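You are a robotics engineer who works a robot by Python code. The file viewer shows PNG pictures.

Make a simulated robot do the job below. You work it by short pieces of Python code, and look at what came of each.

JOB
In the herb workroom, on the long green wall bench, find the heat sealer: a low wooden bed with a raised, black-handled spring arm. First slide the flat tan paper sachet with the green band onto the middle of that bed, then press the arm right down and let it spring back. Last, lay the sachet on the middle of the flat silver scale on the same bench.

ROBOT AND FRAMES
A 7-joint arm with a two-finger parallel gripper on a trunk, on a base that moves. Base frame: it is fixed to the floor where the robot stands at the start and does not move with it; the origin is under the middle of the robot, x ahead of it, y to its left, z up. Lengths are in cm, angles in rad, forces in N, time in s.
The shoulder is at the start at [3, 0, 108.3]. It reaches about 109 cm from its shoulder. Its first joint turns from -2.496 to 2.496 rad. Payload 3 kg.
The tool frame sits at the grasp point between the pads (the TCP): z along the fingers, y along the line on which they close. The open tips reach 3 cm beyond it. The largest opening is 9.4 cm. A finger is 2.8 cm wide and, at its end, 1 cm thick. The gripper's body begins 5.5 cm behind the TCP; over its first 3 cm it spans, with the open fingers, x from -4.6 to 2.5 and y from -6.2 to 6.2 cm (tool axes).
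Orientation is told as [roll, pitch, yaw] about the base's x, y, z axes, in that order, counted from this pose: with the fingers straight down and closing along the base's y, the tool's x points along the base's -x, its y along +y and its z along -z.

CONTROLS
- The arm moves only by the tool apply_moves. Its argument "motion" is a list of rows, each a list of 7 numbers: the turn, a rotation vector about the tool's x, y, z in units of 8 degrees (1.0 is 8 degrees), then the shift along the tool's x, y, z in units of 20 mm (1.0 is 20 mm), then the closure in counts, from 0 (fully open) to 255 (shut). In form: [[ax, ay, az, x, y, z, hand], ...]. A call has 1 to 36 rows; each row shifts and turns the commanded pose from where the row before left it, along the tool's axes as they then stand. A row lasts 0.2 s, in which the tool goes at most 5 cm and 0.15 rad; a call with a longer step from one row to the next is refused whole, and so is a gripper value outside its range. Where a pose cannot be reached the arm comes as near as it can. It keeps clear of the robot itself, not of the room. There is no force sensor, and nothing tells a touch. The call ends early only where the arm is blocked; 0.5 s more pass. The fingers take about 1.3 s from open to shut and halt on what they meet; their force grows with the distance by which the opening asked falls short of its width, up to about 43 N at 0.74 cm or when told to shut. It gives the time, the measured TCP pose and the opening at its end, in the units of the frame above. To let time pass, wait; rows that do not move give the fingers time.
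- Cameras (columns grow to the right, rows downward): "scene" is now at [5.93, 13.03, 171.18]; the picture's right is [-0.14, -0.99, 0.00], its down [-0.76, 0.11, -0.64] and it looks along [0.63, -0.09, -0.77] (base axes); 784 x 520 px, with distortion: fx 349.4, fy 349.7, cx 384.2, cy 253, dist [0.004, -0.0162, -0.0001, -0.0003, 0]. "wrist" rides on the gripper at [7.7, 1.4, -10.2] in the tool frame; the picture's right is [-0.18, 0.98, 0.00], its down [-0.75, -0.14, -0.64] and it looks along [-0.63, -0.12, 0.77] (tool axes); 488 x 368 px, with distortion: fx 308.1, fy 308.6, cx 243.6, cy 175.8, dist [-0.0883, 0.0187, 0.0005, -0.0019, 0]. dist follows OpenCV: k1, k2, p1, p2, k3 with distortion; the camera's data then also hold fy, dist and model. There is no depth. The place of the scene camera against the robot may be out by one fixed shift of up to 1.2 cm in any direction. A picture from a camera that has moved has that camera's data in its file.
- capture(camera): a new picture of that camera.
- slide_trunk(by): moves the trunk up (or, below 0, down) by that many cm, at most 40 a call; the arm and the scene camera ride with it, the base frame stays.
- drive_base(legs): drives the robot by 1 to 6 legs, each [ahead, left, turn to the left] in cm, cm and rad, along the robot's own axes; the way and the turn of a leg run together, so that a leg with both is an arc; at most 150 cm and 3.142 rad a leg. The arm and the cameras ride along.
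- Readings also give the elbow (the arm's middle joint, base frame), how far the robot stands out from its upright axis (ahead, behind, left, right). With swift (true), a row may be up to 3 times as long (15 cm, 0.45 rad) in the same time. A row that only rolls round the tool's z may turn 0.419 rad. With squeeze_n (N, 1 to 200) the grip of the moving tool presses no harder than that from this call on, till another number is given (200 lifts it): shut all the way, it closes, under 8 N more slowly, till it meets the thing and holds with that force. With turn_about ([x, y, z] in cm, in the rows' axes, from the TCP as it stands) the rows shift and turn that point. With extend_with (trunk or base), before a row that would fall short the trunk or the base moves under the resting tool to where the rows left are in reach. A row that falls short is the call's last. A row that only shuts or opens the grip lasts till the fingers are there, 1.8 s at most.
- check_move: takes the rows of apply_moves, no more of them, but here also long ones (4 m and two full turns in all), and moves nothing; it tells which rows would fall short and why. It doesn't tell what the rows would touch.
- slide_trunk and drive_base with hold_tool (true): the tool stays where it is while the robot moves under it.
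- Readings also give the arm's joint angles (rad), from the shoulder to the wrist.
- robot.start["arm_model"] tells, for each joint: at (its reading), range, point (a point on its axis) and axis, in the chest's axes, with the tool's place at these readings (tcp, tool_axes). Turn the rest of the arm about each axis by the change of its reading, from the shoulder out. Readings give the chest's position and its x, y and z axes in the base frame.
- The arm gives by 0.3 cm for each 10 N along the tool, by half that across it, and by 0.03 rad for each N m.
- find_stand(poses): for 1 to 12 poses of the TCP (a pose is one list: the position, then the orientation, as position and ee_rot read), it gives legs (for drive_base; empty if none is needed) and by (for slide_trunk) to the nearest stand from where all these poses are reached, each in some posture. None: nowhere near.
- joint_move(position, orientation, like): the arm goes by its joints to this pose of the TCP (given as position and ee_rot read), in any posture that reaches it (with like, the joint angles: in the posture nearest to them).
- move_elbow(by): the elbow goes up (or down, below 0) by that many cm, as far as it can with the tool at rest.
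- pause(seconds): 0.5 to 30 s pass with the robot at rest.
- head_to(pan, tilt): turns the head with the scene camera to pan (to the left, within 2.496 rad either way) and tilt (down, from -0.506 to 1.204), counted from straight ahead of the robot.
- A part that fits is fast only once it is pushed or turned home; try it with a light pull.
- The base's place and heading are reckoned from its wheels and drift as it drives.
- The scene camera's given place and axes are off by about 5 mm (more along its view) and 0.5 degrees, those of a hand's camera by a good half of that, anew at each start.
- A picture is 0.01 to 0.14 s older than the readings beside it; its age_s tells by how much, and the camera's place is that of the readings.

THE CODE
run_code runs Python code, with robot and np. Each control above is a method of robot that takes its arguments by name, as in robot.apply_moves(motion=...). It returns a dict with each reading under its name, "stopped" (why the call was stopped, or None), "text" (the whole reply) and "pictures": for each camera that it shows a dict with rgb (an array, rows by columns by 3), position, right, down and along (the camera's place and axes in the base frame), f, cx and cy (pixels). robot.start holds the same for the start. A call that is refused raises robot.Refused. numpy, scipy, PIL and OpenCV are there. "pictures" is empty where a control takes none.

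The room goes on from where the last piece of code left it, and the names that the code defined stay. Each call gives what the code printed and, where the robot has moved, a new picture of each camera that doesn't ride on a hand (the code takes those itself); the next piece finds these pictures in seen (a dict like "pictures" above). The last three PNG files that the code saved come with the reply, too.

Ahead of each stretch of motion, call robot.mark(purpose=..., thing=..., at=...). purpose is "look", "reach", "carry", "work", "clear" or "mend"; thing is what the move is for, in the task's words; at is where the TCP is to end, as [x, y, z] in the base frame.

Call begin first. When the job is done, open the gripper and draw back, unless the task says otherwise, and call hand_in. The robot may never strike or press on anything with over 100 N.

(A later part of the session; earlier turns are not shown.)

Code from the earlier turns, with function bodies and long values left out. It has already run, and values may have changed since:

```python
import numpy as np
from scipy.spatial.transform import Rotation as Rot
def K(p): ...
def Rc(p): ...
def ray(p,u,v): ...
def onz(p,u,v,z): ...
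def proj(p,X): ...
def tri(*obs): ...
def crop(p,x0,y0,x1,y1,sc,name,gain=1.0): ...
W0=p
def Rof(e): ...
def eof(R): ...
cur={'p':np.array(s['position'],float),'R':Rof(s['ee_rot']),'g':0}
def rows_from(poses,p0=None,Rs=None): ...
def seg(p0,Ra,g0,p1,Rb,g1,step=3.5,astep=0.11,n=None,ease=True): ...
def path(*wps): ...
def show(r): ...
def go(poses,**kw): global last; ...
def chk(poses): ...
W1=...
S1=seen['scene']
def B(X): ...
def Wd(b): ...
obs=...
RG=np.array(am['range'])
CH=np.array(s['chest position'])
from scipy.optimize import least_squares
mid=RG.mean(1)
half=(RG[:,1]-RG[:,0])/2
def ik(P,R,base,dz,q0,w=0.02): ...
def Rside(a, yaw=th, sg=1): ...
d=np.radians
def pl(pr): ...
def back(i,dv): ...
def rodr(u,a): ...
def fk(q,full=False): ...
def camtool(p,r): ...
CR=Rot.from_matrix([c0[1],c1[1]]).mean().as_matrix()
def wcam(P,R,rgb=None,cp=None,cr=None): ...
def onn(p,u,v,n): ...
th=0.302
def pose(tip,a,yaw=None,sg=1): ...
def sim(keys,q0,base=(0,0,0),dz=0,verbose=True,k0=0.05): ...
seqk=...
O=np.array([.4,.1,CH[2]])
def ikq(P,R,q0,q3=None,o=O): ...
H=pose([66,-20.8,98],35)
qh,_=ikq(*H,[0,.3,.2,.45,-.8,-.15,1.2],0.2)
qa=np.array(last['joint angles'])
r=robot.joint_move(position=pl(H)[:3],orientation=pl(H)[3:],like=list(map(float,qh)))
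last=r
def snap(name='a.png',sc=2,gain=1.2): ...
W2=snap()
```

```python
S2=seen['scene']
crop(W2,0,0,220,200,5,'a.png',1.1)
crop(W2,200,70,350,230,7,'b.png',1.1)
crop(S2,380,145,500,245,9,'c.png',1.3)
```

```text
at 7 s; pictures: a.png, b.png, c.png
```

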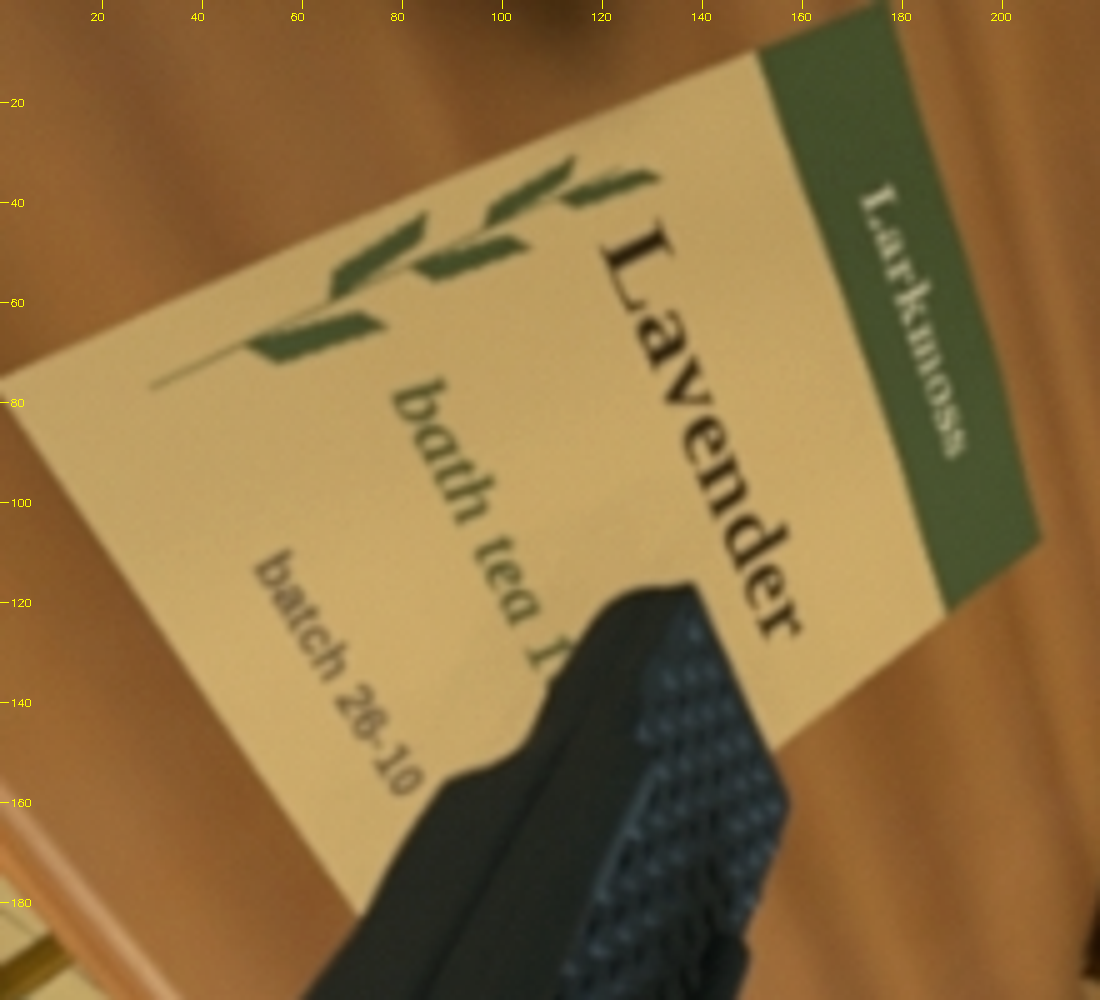

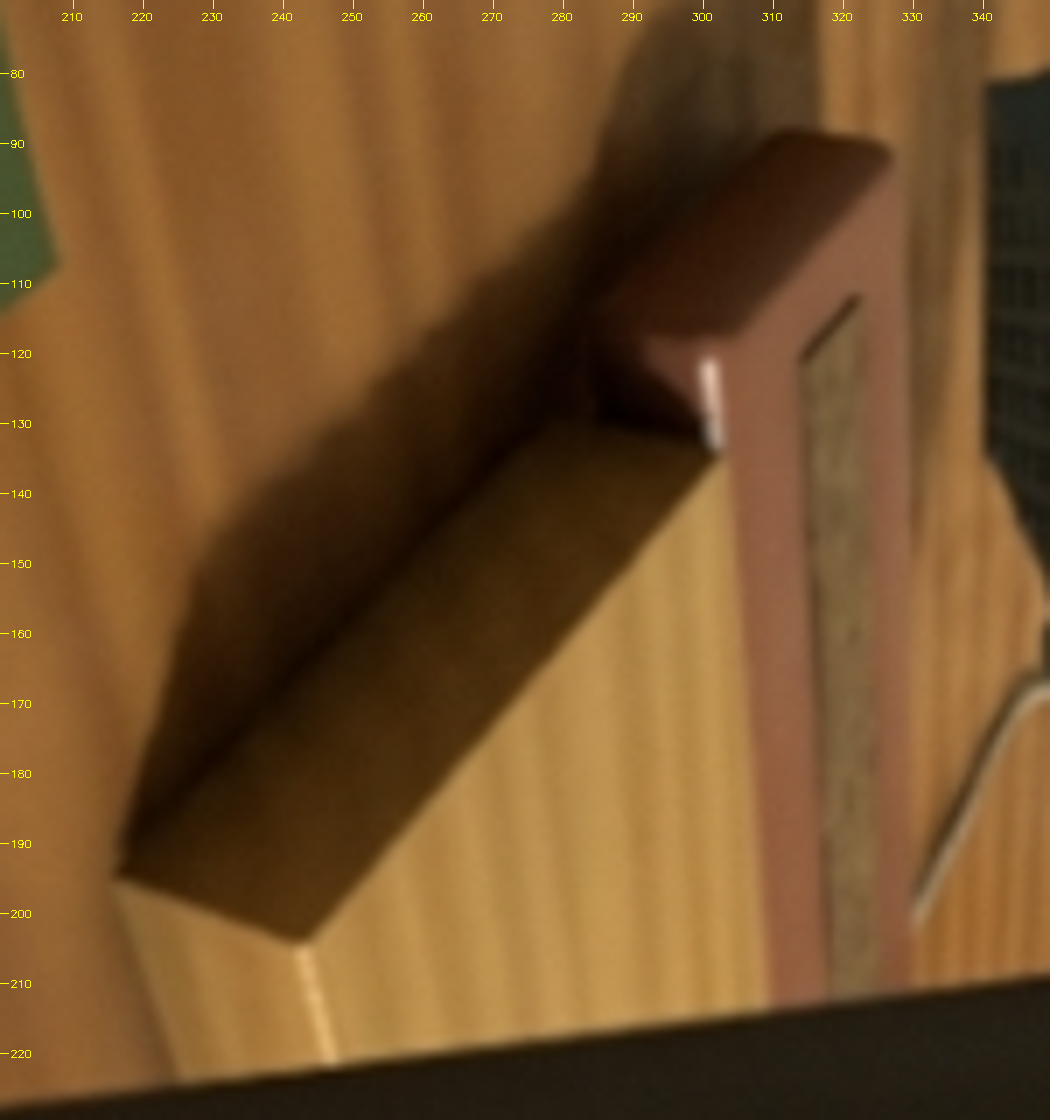

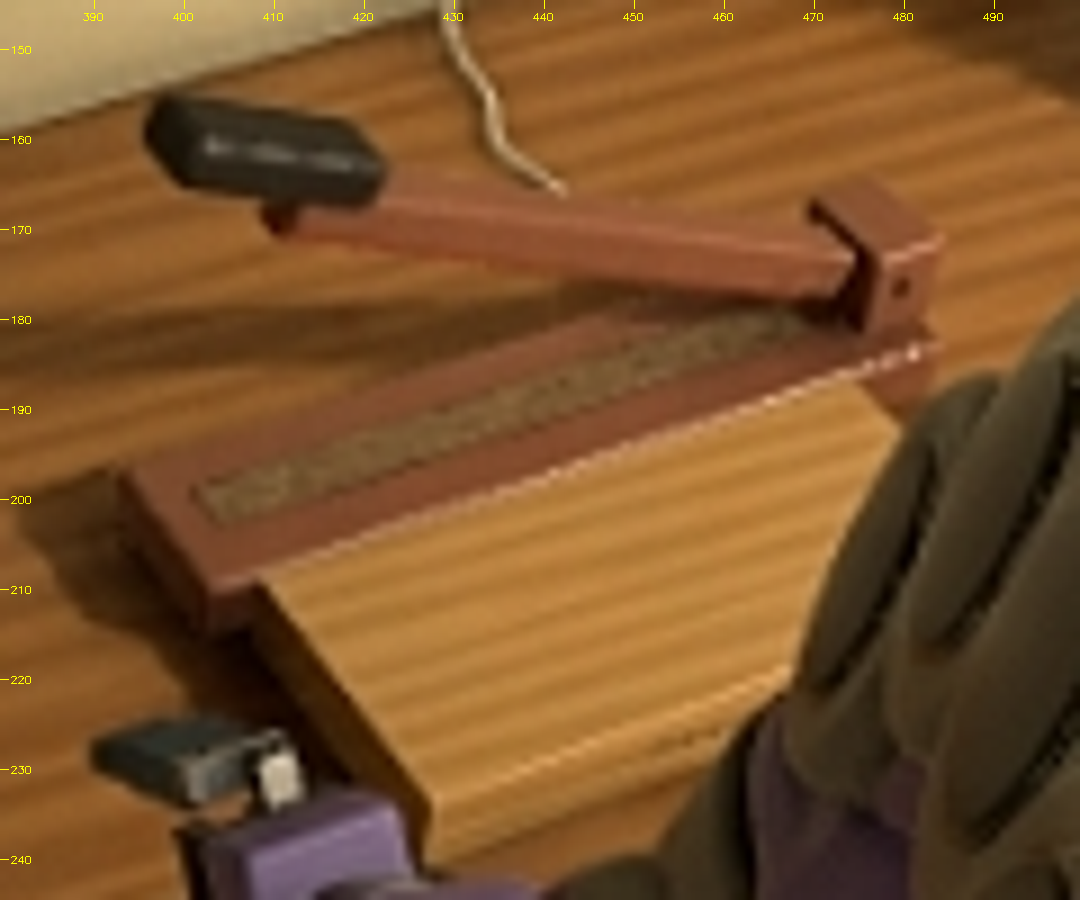

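```python
OB={'sachFL':[(W0,215.7,131.5),(W1,333.5,63),(W2,177,-1)],
'sachFR':[(W0,181.5,148.3),(W1,278.7,72.7),(W2,208.3,107.7)],
'bandL':[(W0,209.7,122.7),(W1,334,49.3),(W2,150.8,9.3)],
'bandR':[(W0,174,140),(W1,276.7,59),(W2,189,122.3)],
'sachNL':[(W0,180.7,79),(W2,-1.5,75.7)],
'Lcorner':[(W0,195.5,116),(W1,324.8,36.3),(W2,121.5,50.5)],
'r':[(W0,171.3,125.7),(W1,285.5,41),(W2,156,125.5)],
'bedNL':[(W1,224.7,81.3),(W2,242.8,204.3)],
'bedNLb':[(W1,224.5,70.5),(W2,216,194.5)],
'bedFL':[(W1,240.7,139.8),(W2,303,134.7)],
'stripFL':[(W0,182.5,210.5),(W1,244,150.7),(W2,314.3,121.7)],
'stripBL':[(W0,187.3,216.5),(W1,246,159.7),(W2,323,111.7)],
'redBL':[(W0,198.5,221),(W1,257.3,165),(W2,327.3,91)],
}
for k,o in OB.items():
    X,e=tri(*o);print(k,B(X),e)
FT=[([1.4,-4.82,3],(138.3,116)),([-1.35,-4.82,3],(157.3,159.5)),([1.4,4.82,3],(340.3,81)),([-1.35,4.82,3],(339.7,133))]
def adj(p,m,e):
    M=Rc(p);M2=Rot.from_rotvec(e[3:]).as_matrix()@M@Rot.from_rotvec(m[3:]).as_matrix()
    o=dict(p);o.update(position=p['position']+M@m[:3]+e[:3],right=M2[:,0],down=M2[:,1],along=M2[:,2]);return o
def bundle(OB,cams,extra=None,sp=0.15,sr=0.002):
    ks=list(OB);X0=np.array([tri(*OB[k])[0] for k in ks]);nc=len(cams)
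    idx={id(c):i for i,c in enumerate(cams)}
    WN=wcam(np.zeros(3),np.eye(3),cp=np.array([7.7,1.4,-10.2]))
    def un(x): return x[:6],x[6:6+6*nc].reshape(nc,6),x[6+6*nc:].reshape(-1,3)
    def f(x):
        m,E,X=un(x);cs=[adj(c,m,E[i]) for i,c in enumerate(cams)];r=[m[:3]/0.2,m[3:]/0.004,(E[:,:3]/sp).ravel(),(E[:,3:]/sr).ravel()]
        for j,k in enumerate(ks):
            for c,u,v in OB[k]: r.append((proj(cs[idx[id(c)]],X[j])[0]-[u,v])/0.6)
        w=adj(WN,m,np.zeros(6))
        for P,uv in FT: r.append((proj(w,P)[0]-uv)/2.0)
        if extra: r.append(extra({k:B(X[j]) for j,k in enumerate(ks)}))
        return np.concatenate(r)
    z=least_squares(f,np.r_[np.zeros(6+6*nc),X0.ravel()],loss='soft_l1',x_scale='jac');m,E,X=un(z.x)
    print('cost',z.cost,'mount',m.round(4).tolist());print(E.round(3).tolist())
    for j,k in enumerate(ks): print(k,B(X[j]))
    return m,E,{k:B(X[j]) for j,k in enumerate(ks)}
mm,E,XX=bundle(OB,[W0,W1,W2])
```

```text
sachFL [ 73.16 -16.24  88.24] [0.21, 0.16, 0.31]
sachFR [ 73.58 -25.28  87.73] [0.2, 0.09, 0.2]
bandL [ 70.75 -16.23  88.18] [0.22, 0.15, 0.33]
bandR [ 71.   -25.35  87.74] [0.29, 0.09, 0.28]
sachNL [ 59.88 -15.63  89.99] [0.08, 0.08]
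Lcorner [ 67.9 -17.8  88.3] [0.33, 0.43, 0.66]
r [ 67.87 -23.68  87.96] [0.3, 0.3, 0.34]
bedNL [ 71.25 -33.89  91.07] [0.0, 0.0]
bedNLb [ 71.39 -33.99  87.59] [0.1, 0.1]
bedFL [ 84.14 -33.93  91.16] [0.06, 0.06]
stripFL [ 86.95 -33.84  91.37] [0.12, 0.07, 0.1]
stripBL [ 89.29 -33.85  91.53] [0.27, 0.15, 0.25]
redBL [ 91.8  -32.11  91.31] [0.43, 0.17, 0.33]
cost 22.869013293505958 mount [0.1364, 0.0482, 0.0558, 0.0011, 0.002, -0.0005]
[[-0.004, 0.051, -0.031, 0.001, 0.0, 0.0], [-0.048, -0.021, -0.013, -0.001, 0.0, 0.001], [0.052, -0.027, 0.045, 0.0, -0.0, -0.0]]
sachFL [ 73.24 -16.09  88.32]
sachFR [ 73.49 -25.06  88.05]
bandL [ 70.85 -16.09  88.17]
bandR [ 70.99 -25.12  87.96]
sachNL [ 60.63 -16.16  87.79]
Lcorner [ 67.64 -17.65  88.09]
r [ 67.86 -23.49  88.08]
bedNL [ 71.09 -33.61  91.54]
bedNLb [ 71.16 -33.69  88.12]
bedFL [ 83.64 -33.59  91.68]
stripFL [ 86.62 -33.5   91.74]
stripBL [ 89.14 -33.52  91.8 ]
redBL [ 91.58 -31.79  91.47]
at 7 s; pictures: none, as the robot has not moved
```

```python
def W(tip,a,yaw=None,**k):
    p,R=pose(tip,a,yaw);return dict(p=p,R=R,**k)
cur['g']=255
poses=path(W([67,-20.7,89.9],35,n=9))
if chk(poses)['every row is in reach']:
    go(poses);W3=snap()
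```

```text
every row is in reach
at 7 s; pictures: scene
```

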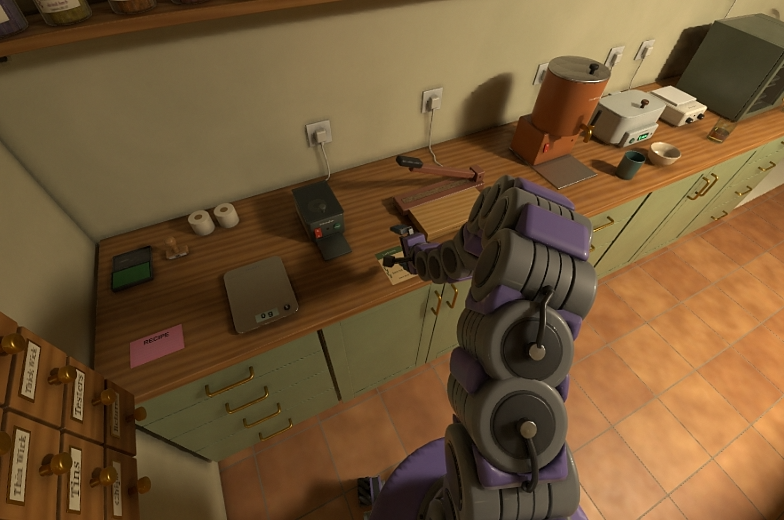

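```python
def run(poses,**kw):
    t=robot.check_move(motion=rows_from(poses))['text']
    if 'every row is in reach' not in t: print('NOT RUN:',t); return None
    return go(poses,**kw)
if run(poses): W3=snap()
```

```text
{'stopped': None, 'clock': 9.3, 'position': [67.76, -0.3, 91.67], 'ee_rot': [0.961, -0.001, -1.27], 'finger_gap': 0.0, 'joint angles': [0.003, 0.384, 0.229, 0.469, -0.654, -0.264, 1.45], 'elbow': [43.49, -9.73, 127.01], 'robot x, y, heading': [0.08, -0.3, -0.002], 'trunk travel left (down, up)': [-17.6, 21.4]}
err [-0.02  0.27  0.05] [-0.001, -0.001, -0.001]
cam-implied tcp - cmd (bench axes) [0.22 0.35 0.07] read - cmd [0.06 0.26 0.05] rot [0.001, -0.0013, -0.001]
at 9 s; pictures: scene, a.png
```

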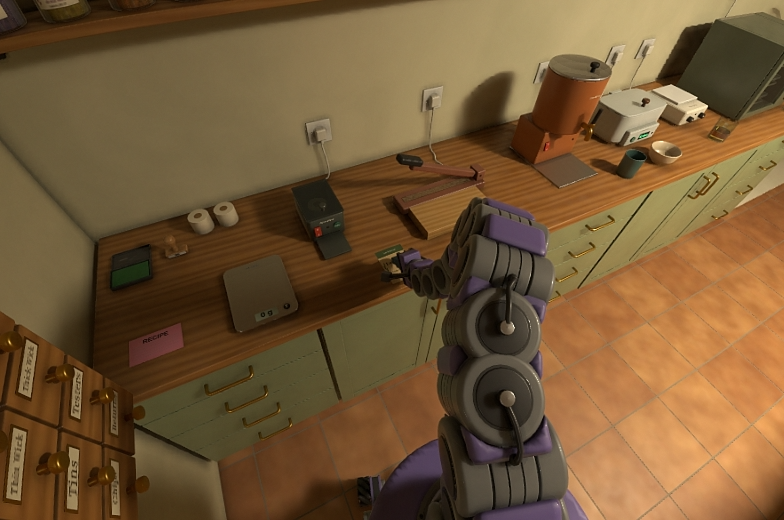

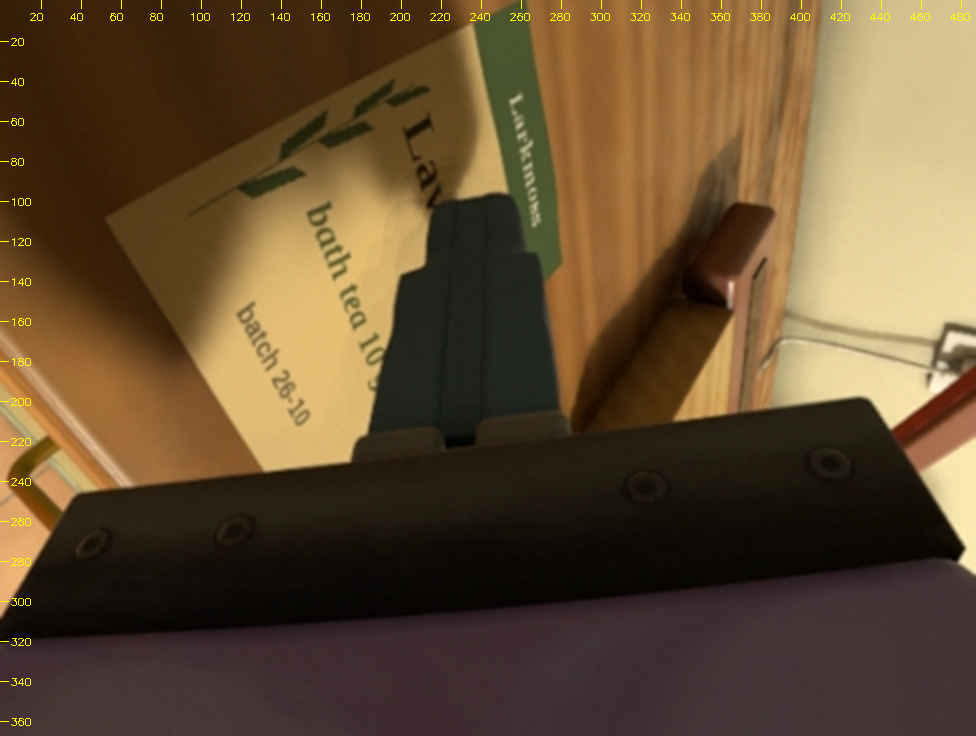

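```python
crop(W3,40,0,300,240,4,'a.png',1.3)
crop(W3,170,80,300,230,7,'b.png',2.2)
```

```text
at 9 s; pictures: a.png, b.png
```

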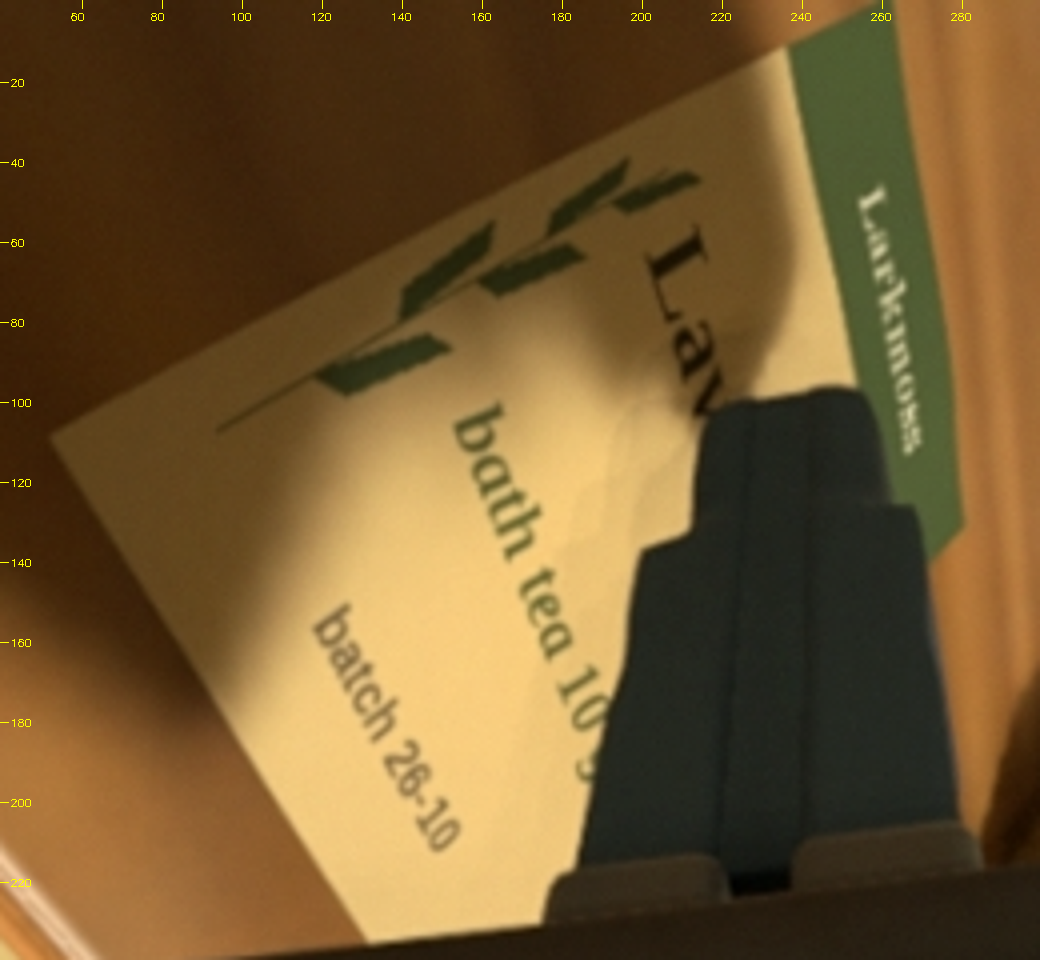

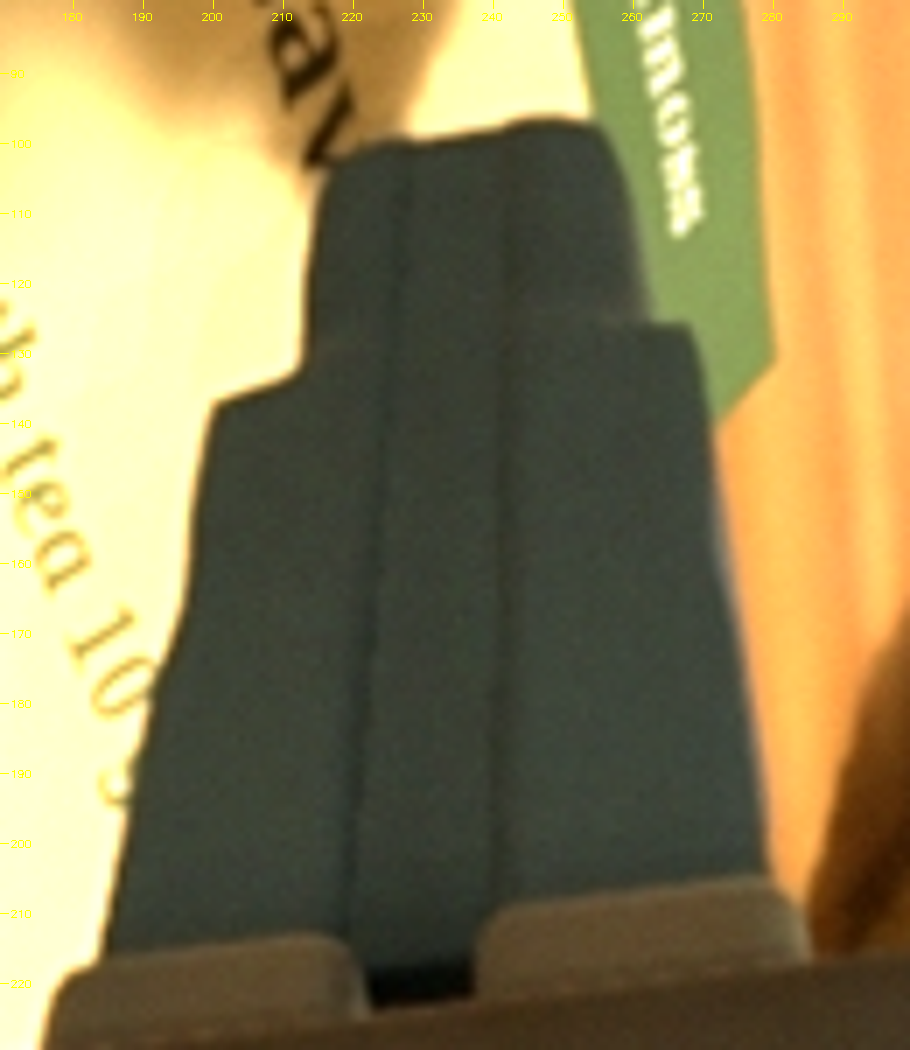

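```python
OB['sachFR'].append((W3,280.5,130.7));OB['bandL'].append((W3,236,11));OB['sachNL'].append((W3,52,108.3))
OB['Lcorner']=[(W2,121.5,50.5),(W3,202.5,65)]
OB['stem']=[(W2,29.5,77.3),(W3,93.5,107.5)]
OB['leaf1']=[(W2,77.3,64.5),(W3,152.7,86.3)]
OB['leaf2']=[(W2,85,41.7),(W3,163.5,54.3)]
OB['leaf3']=[(W2,106,48.5),(W3,186.3,63.5)]
OB['leaf5']=[(W2,132.3,35),(W3,215,44.3)]
OB['zero']=[(W2,80.5,154.7),(W3,150,207.7)]
OB['bb']=[(W2,57.5,110),(W3,126.7,151.3)]
OB['s']=[(W2,190.3,88),(W3,267,109.5)]
OB['Lk']=[(W2,172.8,40.5),(W3,255,51.5)]
OB['stripFL'].append((W3,374.5,139));OB['stripBL'].append((W3,383,127.5));OB['bedFL'].append((W3,366.5,152.5))
FT+= [([1.4,0,3],(235,98.8))]
mm,E,XX=bundle(OB,[W0,W1,W2,W3])
c3=adj(W3,mm,E[3]);c2=adj(W2,mm,E[2])
WN=adj(wcam(np.zeros(3),np.eye(3),cp=np.array([7.7,1.4,-10.2])),mm,np.zeros(6))
def tool_of(c):
    R=Rc(c)@Rc(WN).T;return c['position']-R@WN['position'],R
P,R=tool_of(c3);print('tip',B(P+3*R[:,2]))
for u,v in ((222,100),(216,104),(213.5,115),(212.7,132),(200,138),(196,166),(184.5,216)):
    o,dd=ray(WN,u,v);print((u,v),o+dd*(1.3-o[0])/dd[0])
print('edge',[B(onz(c3,u,v,88)) for u,v in ((0,165),(40,213),(62,238))],[B(onz(c2,u,v,88)) for u,v in ((0,160),(32,198))])
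```

```text
cost 13.39379934082258 mount [0.13, 0.0555, 0.0524, 0.0014, 0.0025, -0.0002]
[[0.013, 0.055, -0.024, 0.001, 0.0, 0.0], [-0.034, -0.009, -0.003, -0.0, 0.0, 0.0], [0.018, -0.016, 0.037, 0.0, 0.0, 0.0], [0.002, -0.027, -0.008, 0.0, -0.0, -0.001]]
sachFL [ 73.27 -16.06  88.25]
sachFR [ 73.47 -25.02  88.08]
bandL [ 70.87 -16.08  88.1 ]
bandR [ 71.   -25.1   87.94]
sachNL [ 60.57 -16.1   87.97]
Lcorner [ 67.57 -17.63  88.08]
r [ 67.84 -23.46  88.08]
bedNL [ 71.08 -33.58  91.53]
bedNLb [ 71.16 -33.66  88.11]
bedFL [ 83.82 -33.54  91.59]
stripFL [ 86.75 -33.55  91.61]
stripBL [ 89.14 -33.47  91.81]
redBL [ 91.62 -31.77  91.45]
stem [ 61.8  -16.76  88.05]
leaf1 [ 64.47 -17.23  88.1 ]
leaf2 [ 65.49 -16.29  88.16]
leaf3 [ 66.56 -17.12  88.14]
leaf5 [ 68.75 -17.06  88.09]
zero [ 61.89 -21.97  88.14]
bb [ 62.13 -18.92  88.16]
s [ 72.   -22.43  88.24]
Lk [ 71.79 -18.53  88.2 ]
tip [ 67.22 -20.38  89.97]
(222, 100) [ 1.3  -0.67  3.3 ]
(216, 104) [ 1.3  -0.94  2.99]
(213.5, 115) [ 1.3  -0.98  1.94]
(212.7, 132) [ 1.3  -0.91  0.5 ]
(200, 138) [ 1.3  -1.41  0.2 ]
(196, 166) [ 1.3  -1.35 -1.62]
(184.5, 216) [ 1.3  -1.42 -4.  ]
edge [array([ 58.33, -16.77,  88.  ]), array([ 58.32, -18.89,  88.  ]), array([ 58.33, -20.26,  88.  ])] [array([ 58.25, -19.7 ,  88.  ]), array([ 58.27, -22.51,  88.  ])]
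at 9 s; pictures: none, as the robot has not moved
```

```python
robot.mark(purpose='work',thing='tan paper sachet (slide it over the bench edge)',at=list(map(float,pose([61.6,-20.7,88.55],35)[0])))
poses=path(W([67,-20.7,88.55],35,n=3),W([61.6,-20.7,88.55],35,n=8))
if run(poses): W4=snap()
```

```text
{'stopped': None, 'clock': 11.9, 'position': [62.73, -2.13, 90.44], 'ee_rot': [0.974, -0.002, -1.268], 'finger_gap': 0.0, 'joint angles': [0.112, 0.384, 0.222, 0.517, -0.665, -0.312, 1.316], 'elbow': [41.11, -12.89, 125.97], 'robot x, y, heading': [0.08, -0.3, -0.002], 'trunk travel left (down, up)': [-18.4, 20.6]}
err [0.11 0.04 0.17] [0.002, -0.014, 0.001]
cam-implied tcp - cmd (bench axes) [0.4  0.17 0.19] read - cmd [0.11 0.01 0.17] rot [0.0034, -0.0146, -0.0005]
at 12 s; pictures: scene, a.png
```

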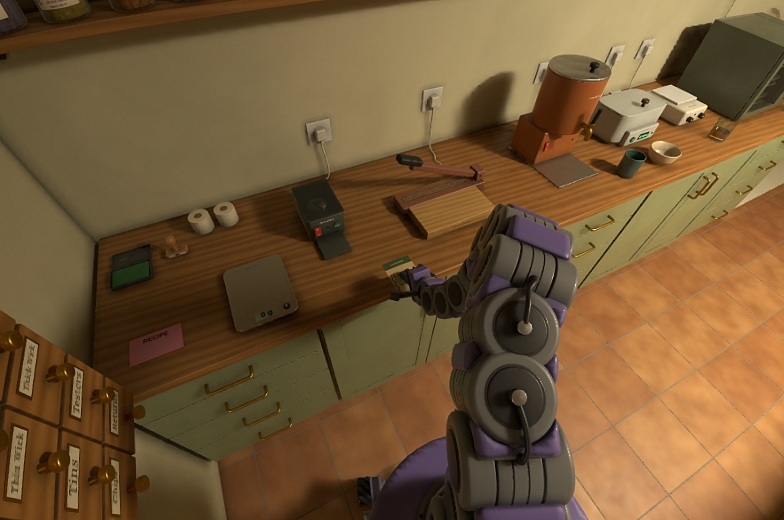

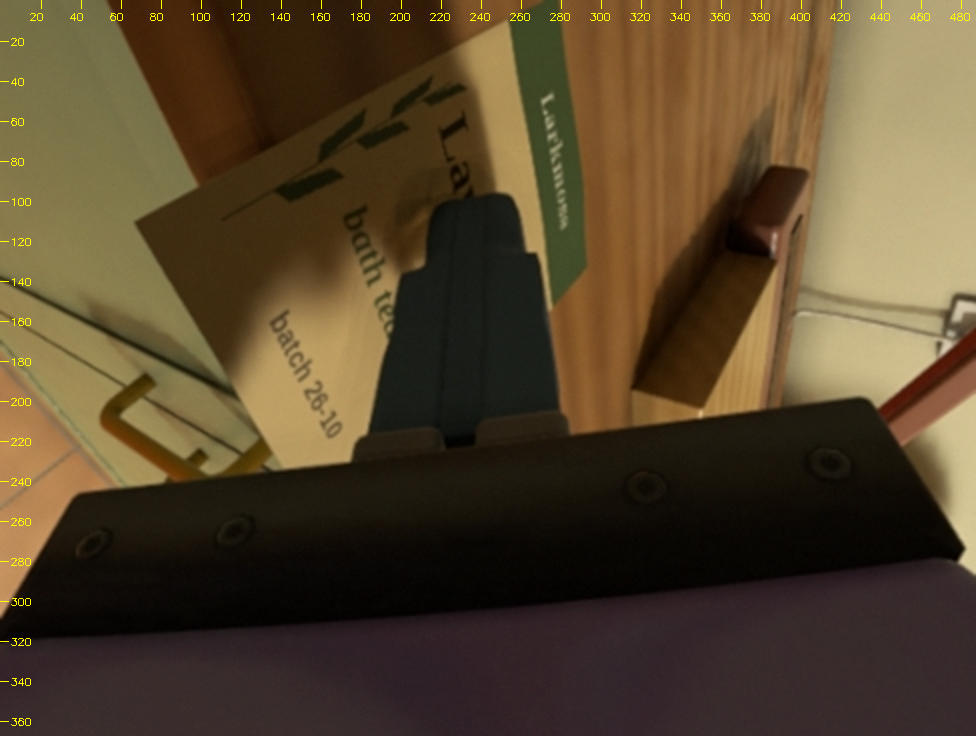

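```python
Z6=np.zeros(6)
def C(p): return adj(p,mm,Z6)
crop(W4,50,0,310,240,4,'a.png',1.5)
c4=C(W4)
print([B(onz(c4,u,v,88.1)) for u,v in ((67,110.5),(254,10),(293,131),(110.5,109.5),(141,234))])
print('edge',[B(onz(c4,u,v,88.0)) for u,v in ((125,70),(100,20))])
P,R=tool_of(c4);print('tip',B(P+3*R[:,2]))
```

```text
[array([ 55.29, -16.09,  88.1 ]), array([ 65.64, -16.22,  88.1 ]), array([ 68.19, -24.9 ,  88.1 ]), array([ 56.55, -16.77,  88.1 ]), array([ 55.27, -21.77,  88.1 ])]
edge [array([ 57.7 , -15.92,  88.  ]), array([ 57.57, -14.25,  88.  ])]
tip [ 62.02 -20.54  88.78]
at 12 s; pictures: a.png
```

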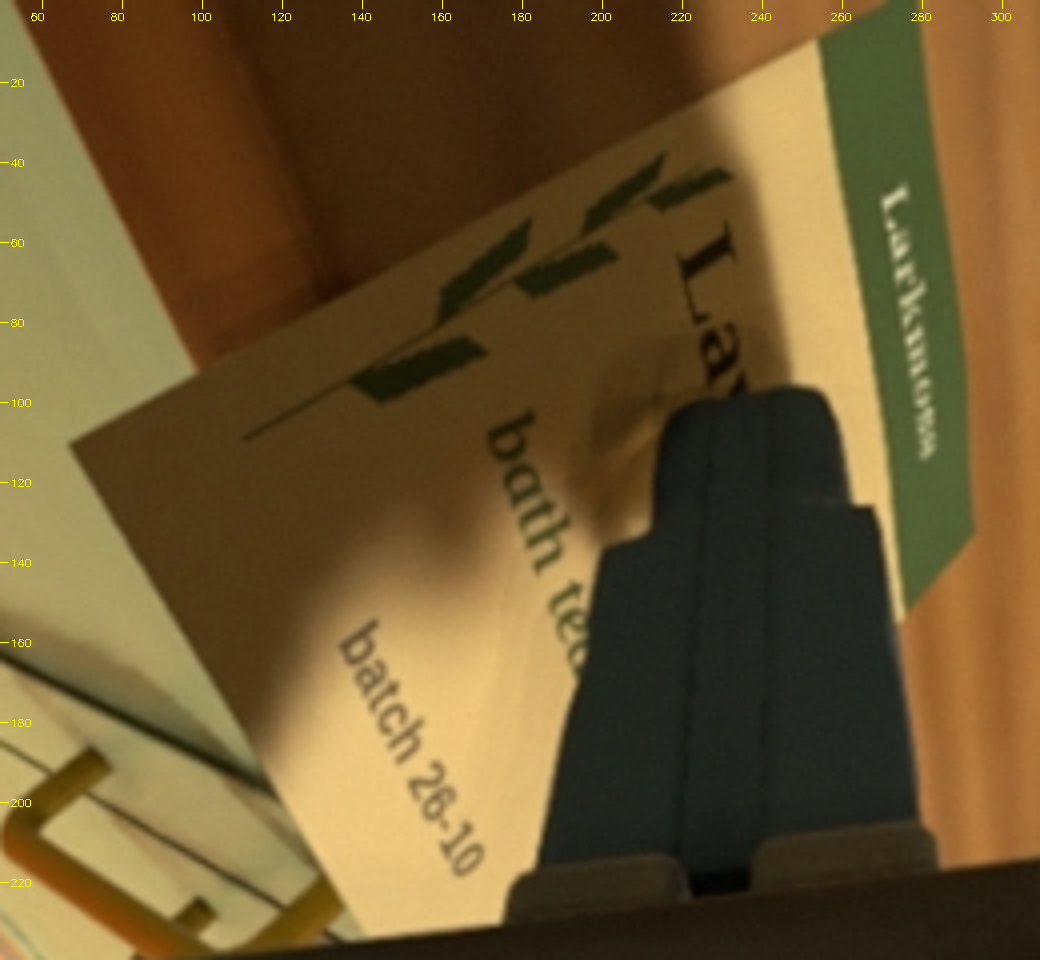

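```python
from scipy.interpolate import PchipInterpolator, CubicSpline
def tipstate():
    z=B(cur['R'][:,2]);y=B(cur['R'][:,1]);a=np.degrees(np.arctan2(-z[2],y[2]));x=B(cur['R'][:,0])
    return np.r_[B(cur['p']+3*cur['R'][:,2]),a,np.arctan2(-x[0],x[1]),cur['g']]
def gap2g(w): return float(np.clip(255*(1-w/9.38),0,255))
def flow(*keys):
    # keys: (rows, n, t, z, tilt, yaw offset, grip); smooth monotone interpolation of the fingertip
    ts=[0];V=[tipstate()]
    for k in keys: ts.append(ts[-1]+k[0]);V.append(np.array(k[1:],float))
    ts=[-1]+ts+[ts[-1]+1];V=[V[0]]+V+[V[-1]]
    f=PchipInterpolator(ts,np.array(V));out=[]
    for i in range(1,ts[-2]+1):
        v=f(i);p,R=pose(v[:3],v[3],th+v[4]);out.append((p,R,float(np.clip(v[5],0,255))))
    return out
print(tipstate())
poses=flow((2,61.3,-20.7,90.2,34,0,255),(4,55.5,-20.7,92.3,20,0,215),(4,53.6,-20.6,89.6,8,0,gap2g(5)))
for p,R,g in poses:
    w=9.38*(1-g/255);print(B(p+3*R[:,2]-(w/2+1)*R[:,1]),g)
_=sim([(p,R) for p,R,g in poses[1::4]]+[pose([57.3,-20.6,89.6],8)],last['joint angles'],dz=0.9,k0=0)
robot.mark(purpose='reach',thing='tan paper sachet',at=list(map(float,pose([57.3,-20.6,89.6],8)[0])))
if run(poses): W5=snap()
```

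```text
[ 61.6  -20.7   88.55  35.    -0.   255.  ]
[ 60.94 -20.7   88.39] 255.0
[ 60.74 -20.7   89.37] 255.0
[ 59.82 -20.7   89.99] 251.3964705882353
[ 58.05 -20.7   90.49] 242.0572549019608
[ 56.17 -20.7   90.75] 229.18941176470588
[ 54.91 -20.7   90.67] 215.0
[ 54.19 -20.68  89.81] 192.07191552740497
[ 53.6  -20.65  88.27] 159.97899243279403
[ 53.24 -20.62  86.79] 131.41469678916343
[ 53.11 -20.6   86.13] 119.0724946695096
[ 58.81 -20.7   91.88] [ 0.13  0.37  0.22  0.53 -0.67 -0.31  1.3 ] err 0.0 fast 0.02
[ 52.68 -20.7   93.33] [ 0.39  0.4   0.13  0.59 -0.81 -0.48  1.17] err 0.0 fast 0.05
[ 50.63 -20.6   90.02] [ 0.51  0.49  0.05  0.56 -0.91 -0.59  1.13] err 0.0 fast 0.03
[ 54.33 -20.6   90.02] [ 0.39  0.49  0.09  0.54 -0.86 -0.57  1.21] err 0.0 fast 0.04
{'stopped': None, 'clock': 14.3, 'position': [54.43, -4.6, 90.05], 'ee_rot': [1.433, 0.0, -1.265], 'finger_gap': 5.0, 'joint angles': [0.52, 0.49, 0.037, 0.557, -0.915, -0.593, 1.127], 'elbow': [36.09, -20.22, 113.87], 'robot x, y, heading': [0.08, -0.3, -0.002], 'trunk travel left (down, up)': [-18.4, 20.6]}
err [-0.03  0.01  0.03] [0.001, -0.002, 0.004]
cam-implied tcp - cmd (bench axes) [ 0.1   0.05 -0.15] read - cmd [-0.03  0.02  0.03] rot [-0.0004, -0.0028, 0.0049]
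at 14 s; pictures: scene, a.png
```

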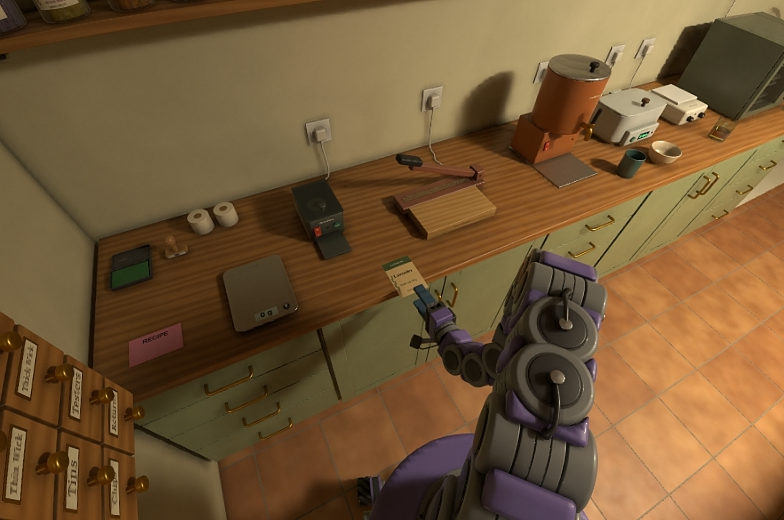

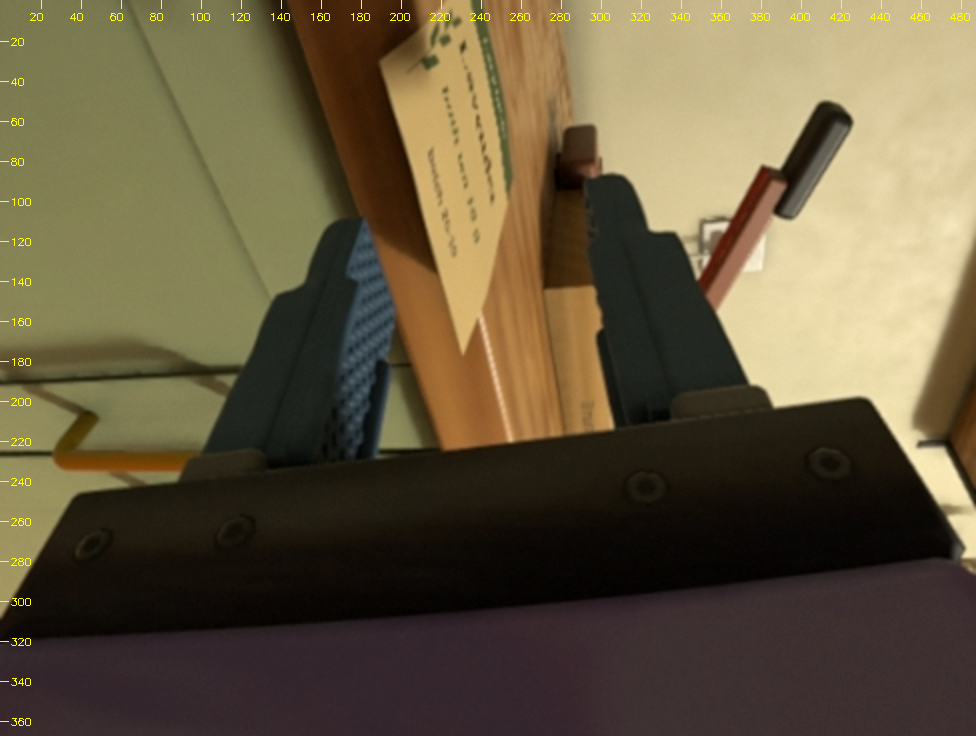

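```python
S5=seen['scene'];c5=C(W5)
crop(W5,170,0,310,230,5,'a.png',1.3)
crop(W5,330,35,440,165,8,'b.png',1.2)
crop(S5,375,140,505,310,7,'c.png',1.3)
print(B(tri((c4,67,110.5),(c5,189.5,31.5))[0]),onn(c5,189.5,31.5,55.28),onn(c5,231.5,177,55.28))
print('highlight',B(onz(c5,240,158,87.9)),B(onz(c5,255,219,87.9)),onn(c5,240,158,58.3),onn(c5,255,219,58.3))
P,R=tool_of(c5);print('tip',B(P+3*R[:,2]))
```

```text
[ 55.49 -16.3   87.52] [ 55.28 -16.26  87.6 ] [ 55.28 -25.21  87.72]
highlight [ 57.55 -25.44  87.9 ] [ 57.71 -31.95  87.9 ] [ 58.3  -26.    87.68] [ 58.3  -32.62  87.73]
tip [ 53.7  -20.53  89.46]
at 14 s; pictures: a.png, b.png, c.png
```

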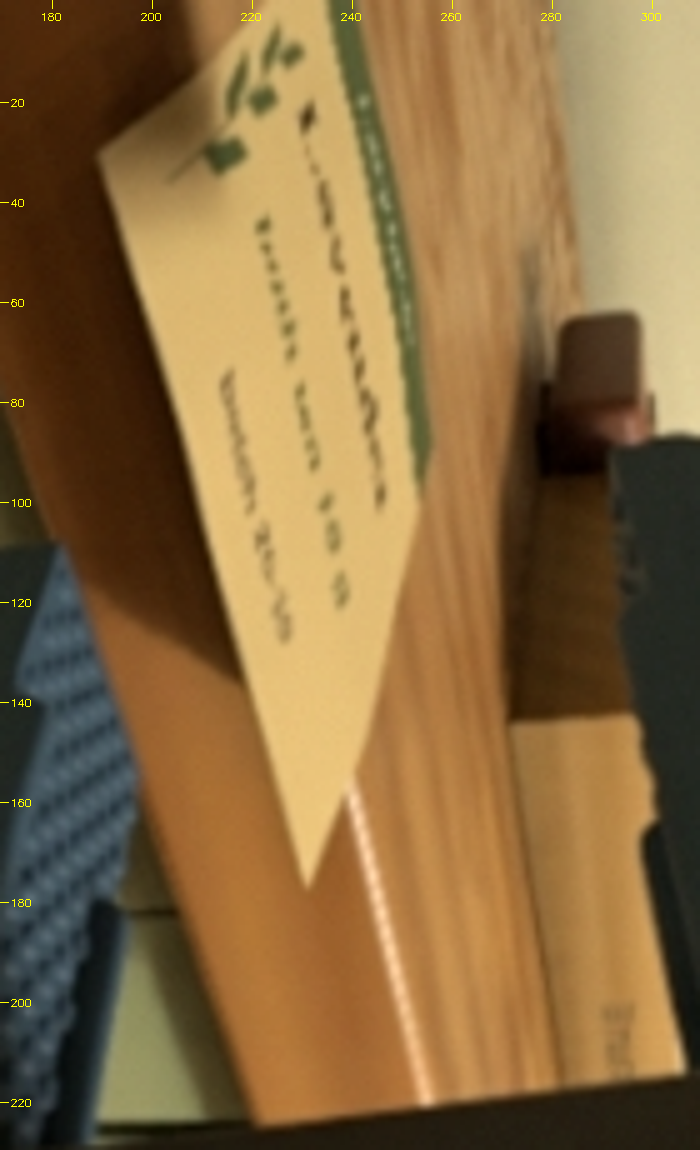

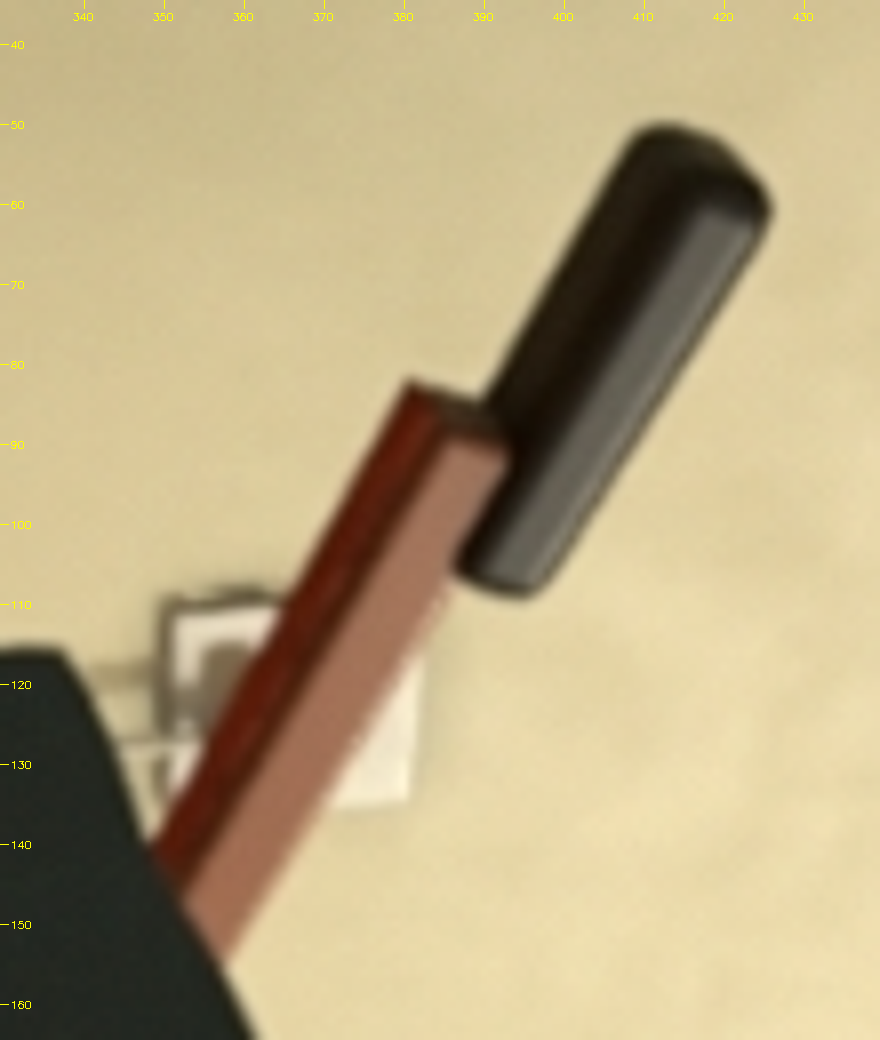

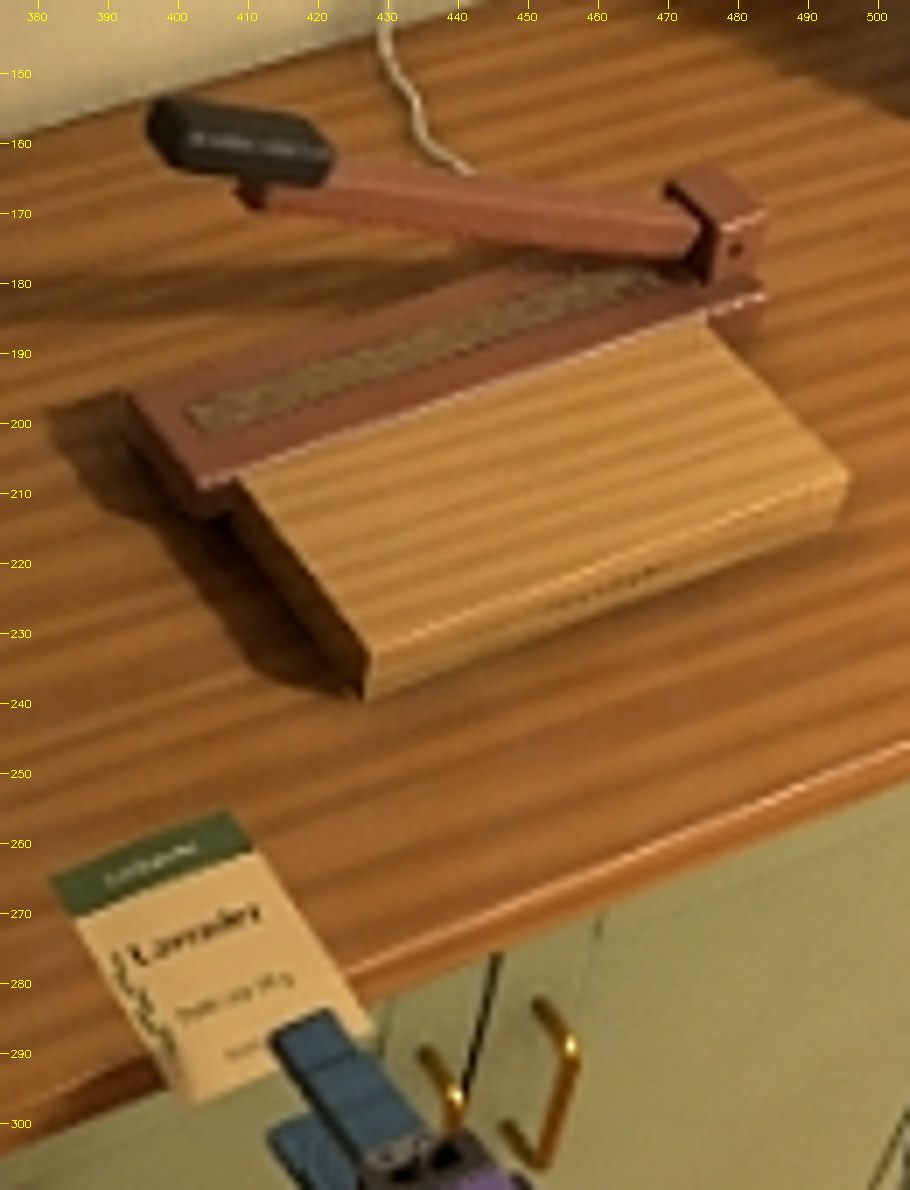

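```python
robot.mark(purpose='reach',thing='tan paper sachet',at=list(map(float,pose([57.35,-20.7,88.7],8)[0])))
poses=flow((2,54.8,-20.7,88.9,8,0,gap2g(4.8)),(4,57.35,-20.7,88.7,8,0,gap2g(3.6)))
poses+=[(poses[-1][0],poses[-1][1],255)]
if run(poses,squeeze_n=15): W6=snap()
```

```text
{'stopped': None, 'clock': 18.1, 'position': [58.28, -3.71, 89.29], 'ee_rot': [1.431, 0.005, -1.271], 'finger_gap': 0.16, 'joint angles': [0.386, 0.492, 0.082, 0.531, -0.852, -0.576, 1.22], 'elbow': [38.66, -17.64, 114.0], 'robot x, y, heading': [0.08, -0.3, -0.002], 'trunk travel left (down, up)': [-17.6, 21.4]}
err [ 0.21 -0.12  0.17] [0.005, 0.002, -0.002]
cam-implied tcp - cmd (bench axes) [0.17 0.16 0.15] read - cmd [ 0.16 -0.18  0.17] rot [0.0057, 0.0016, 0.0002]
at 18 s; pictures: scene, a.png
```

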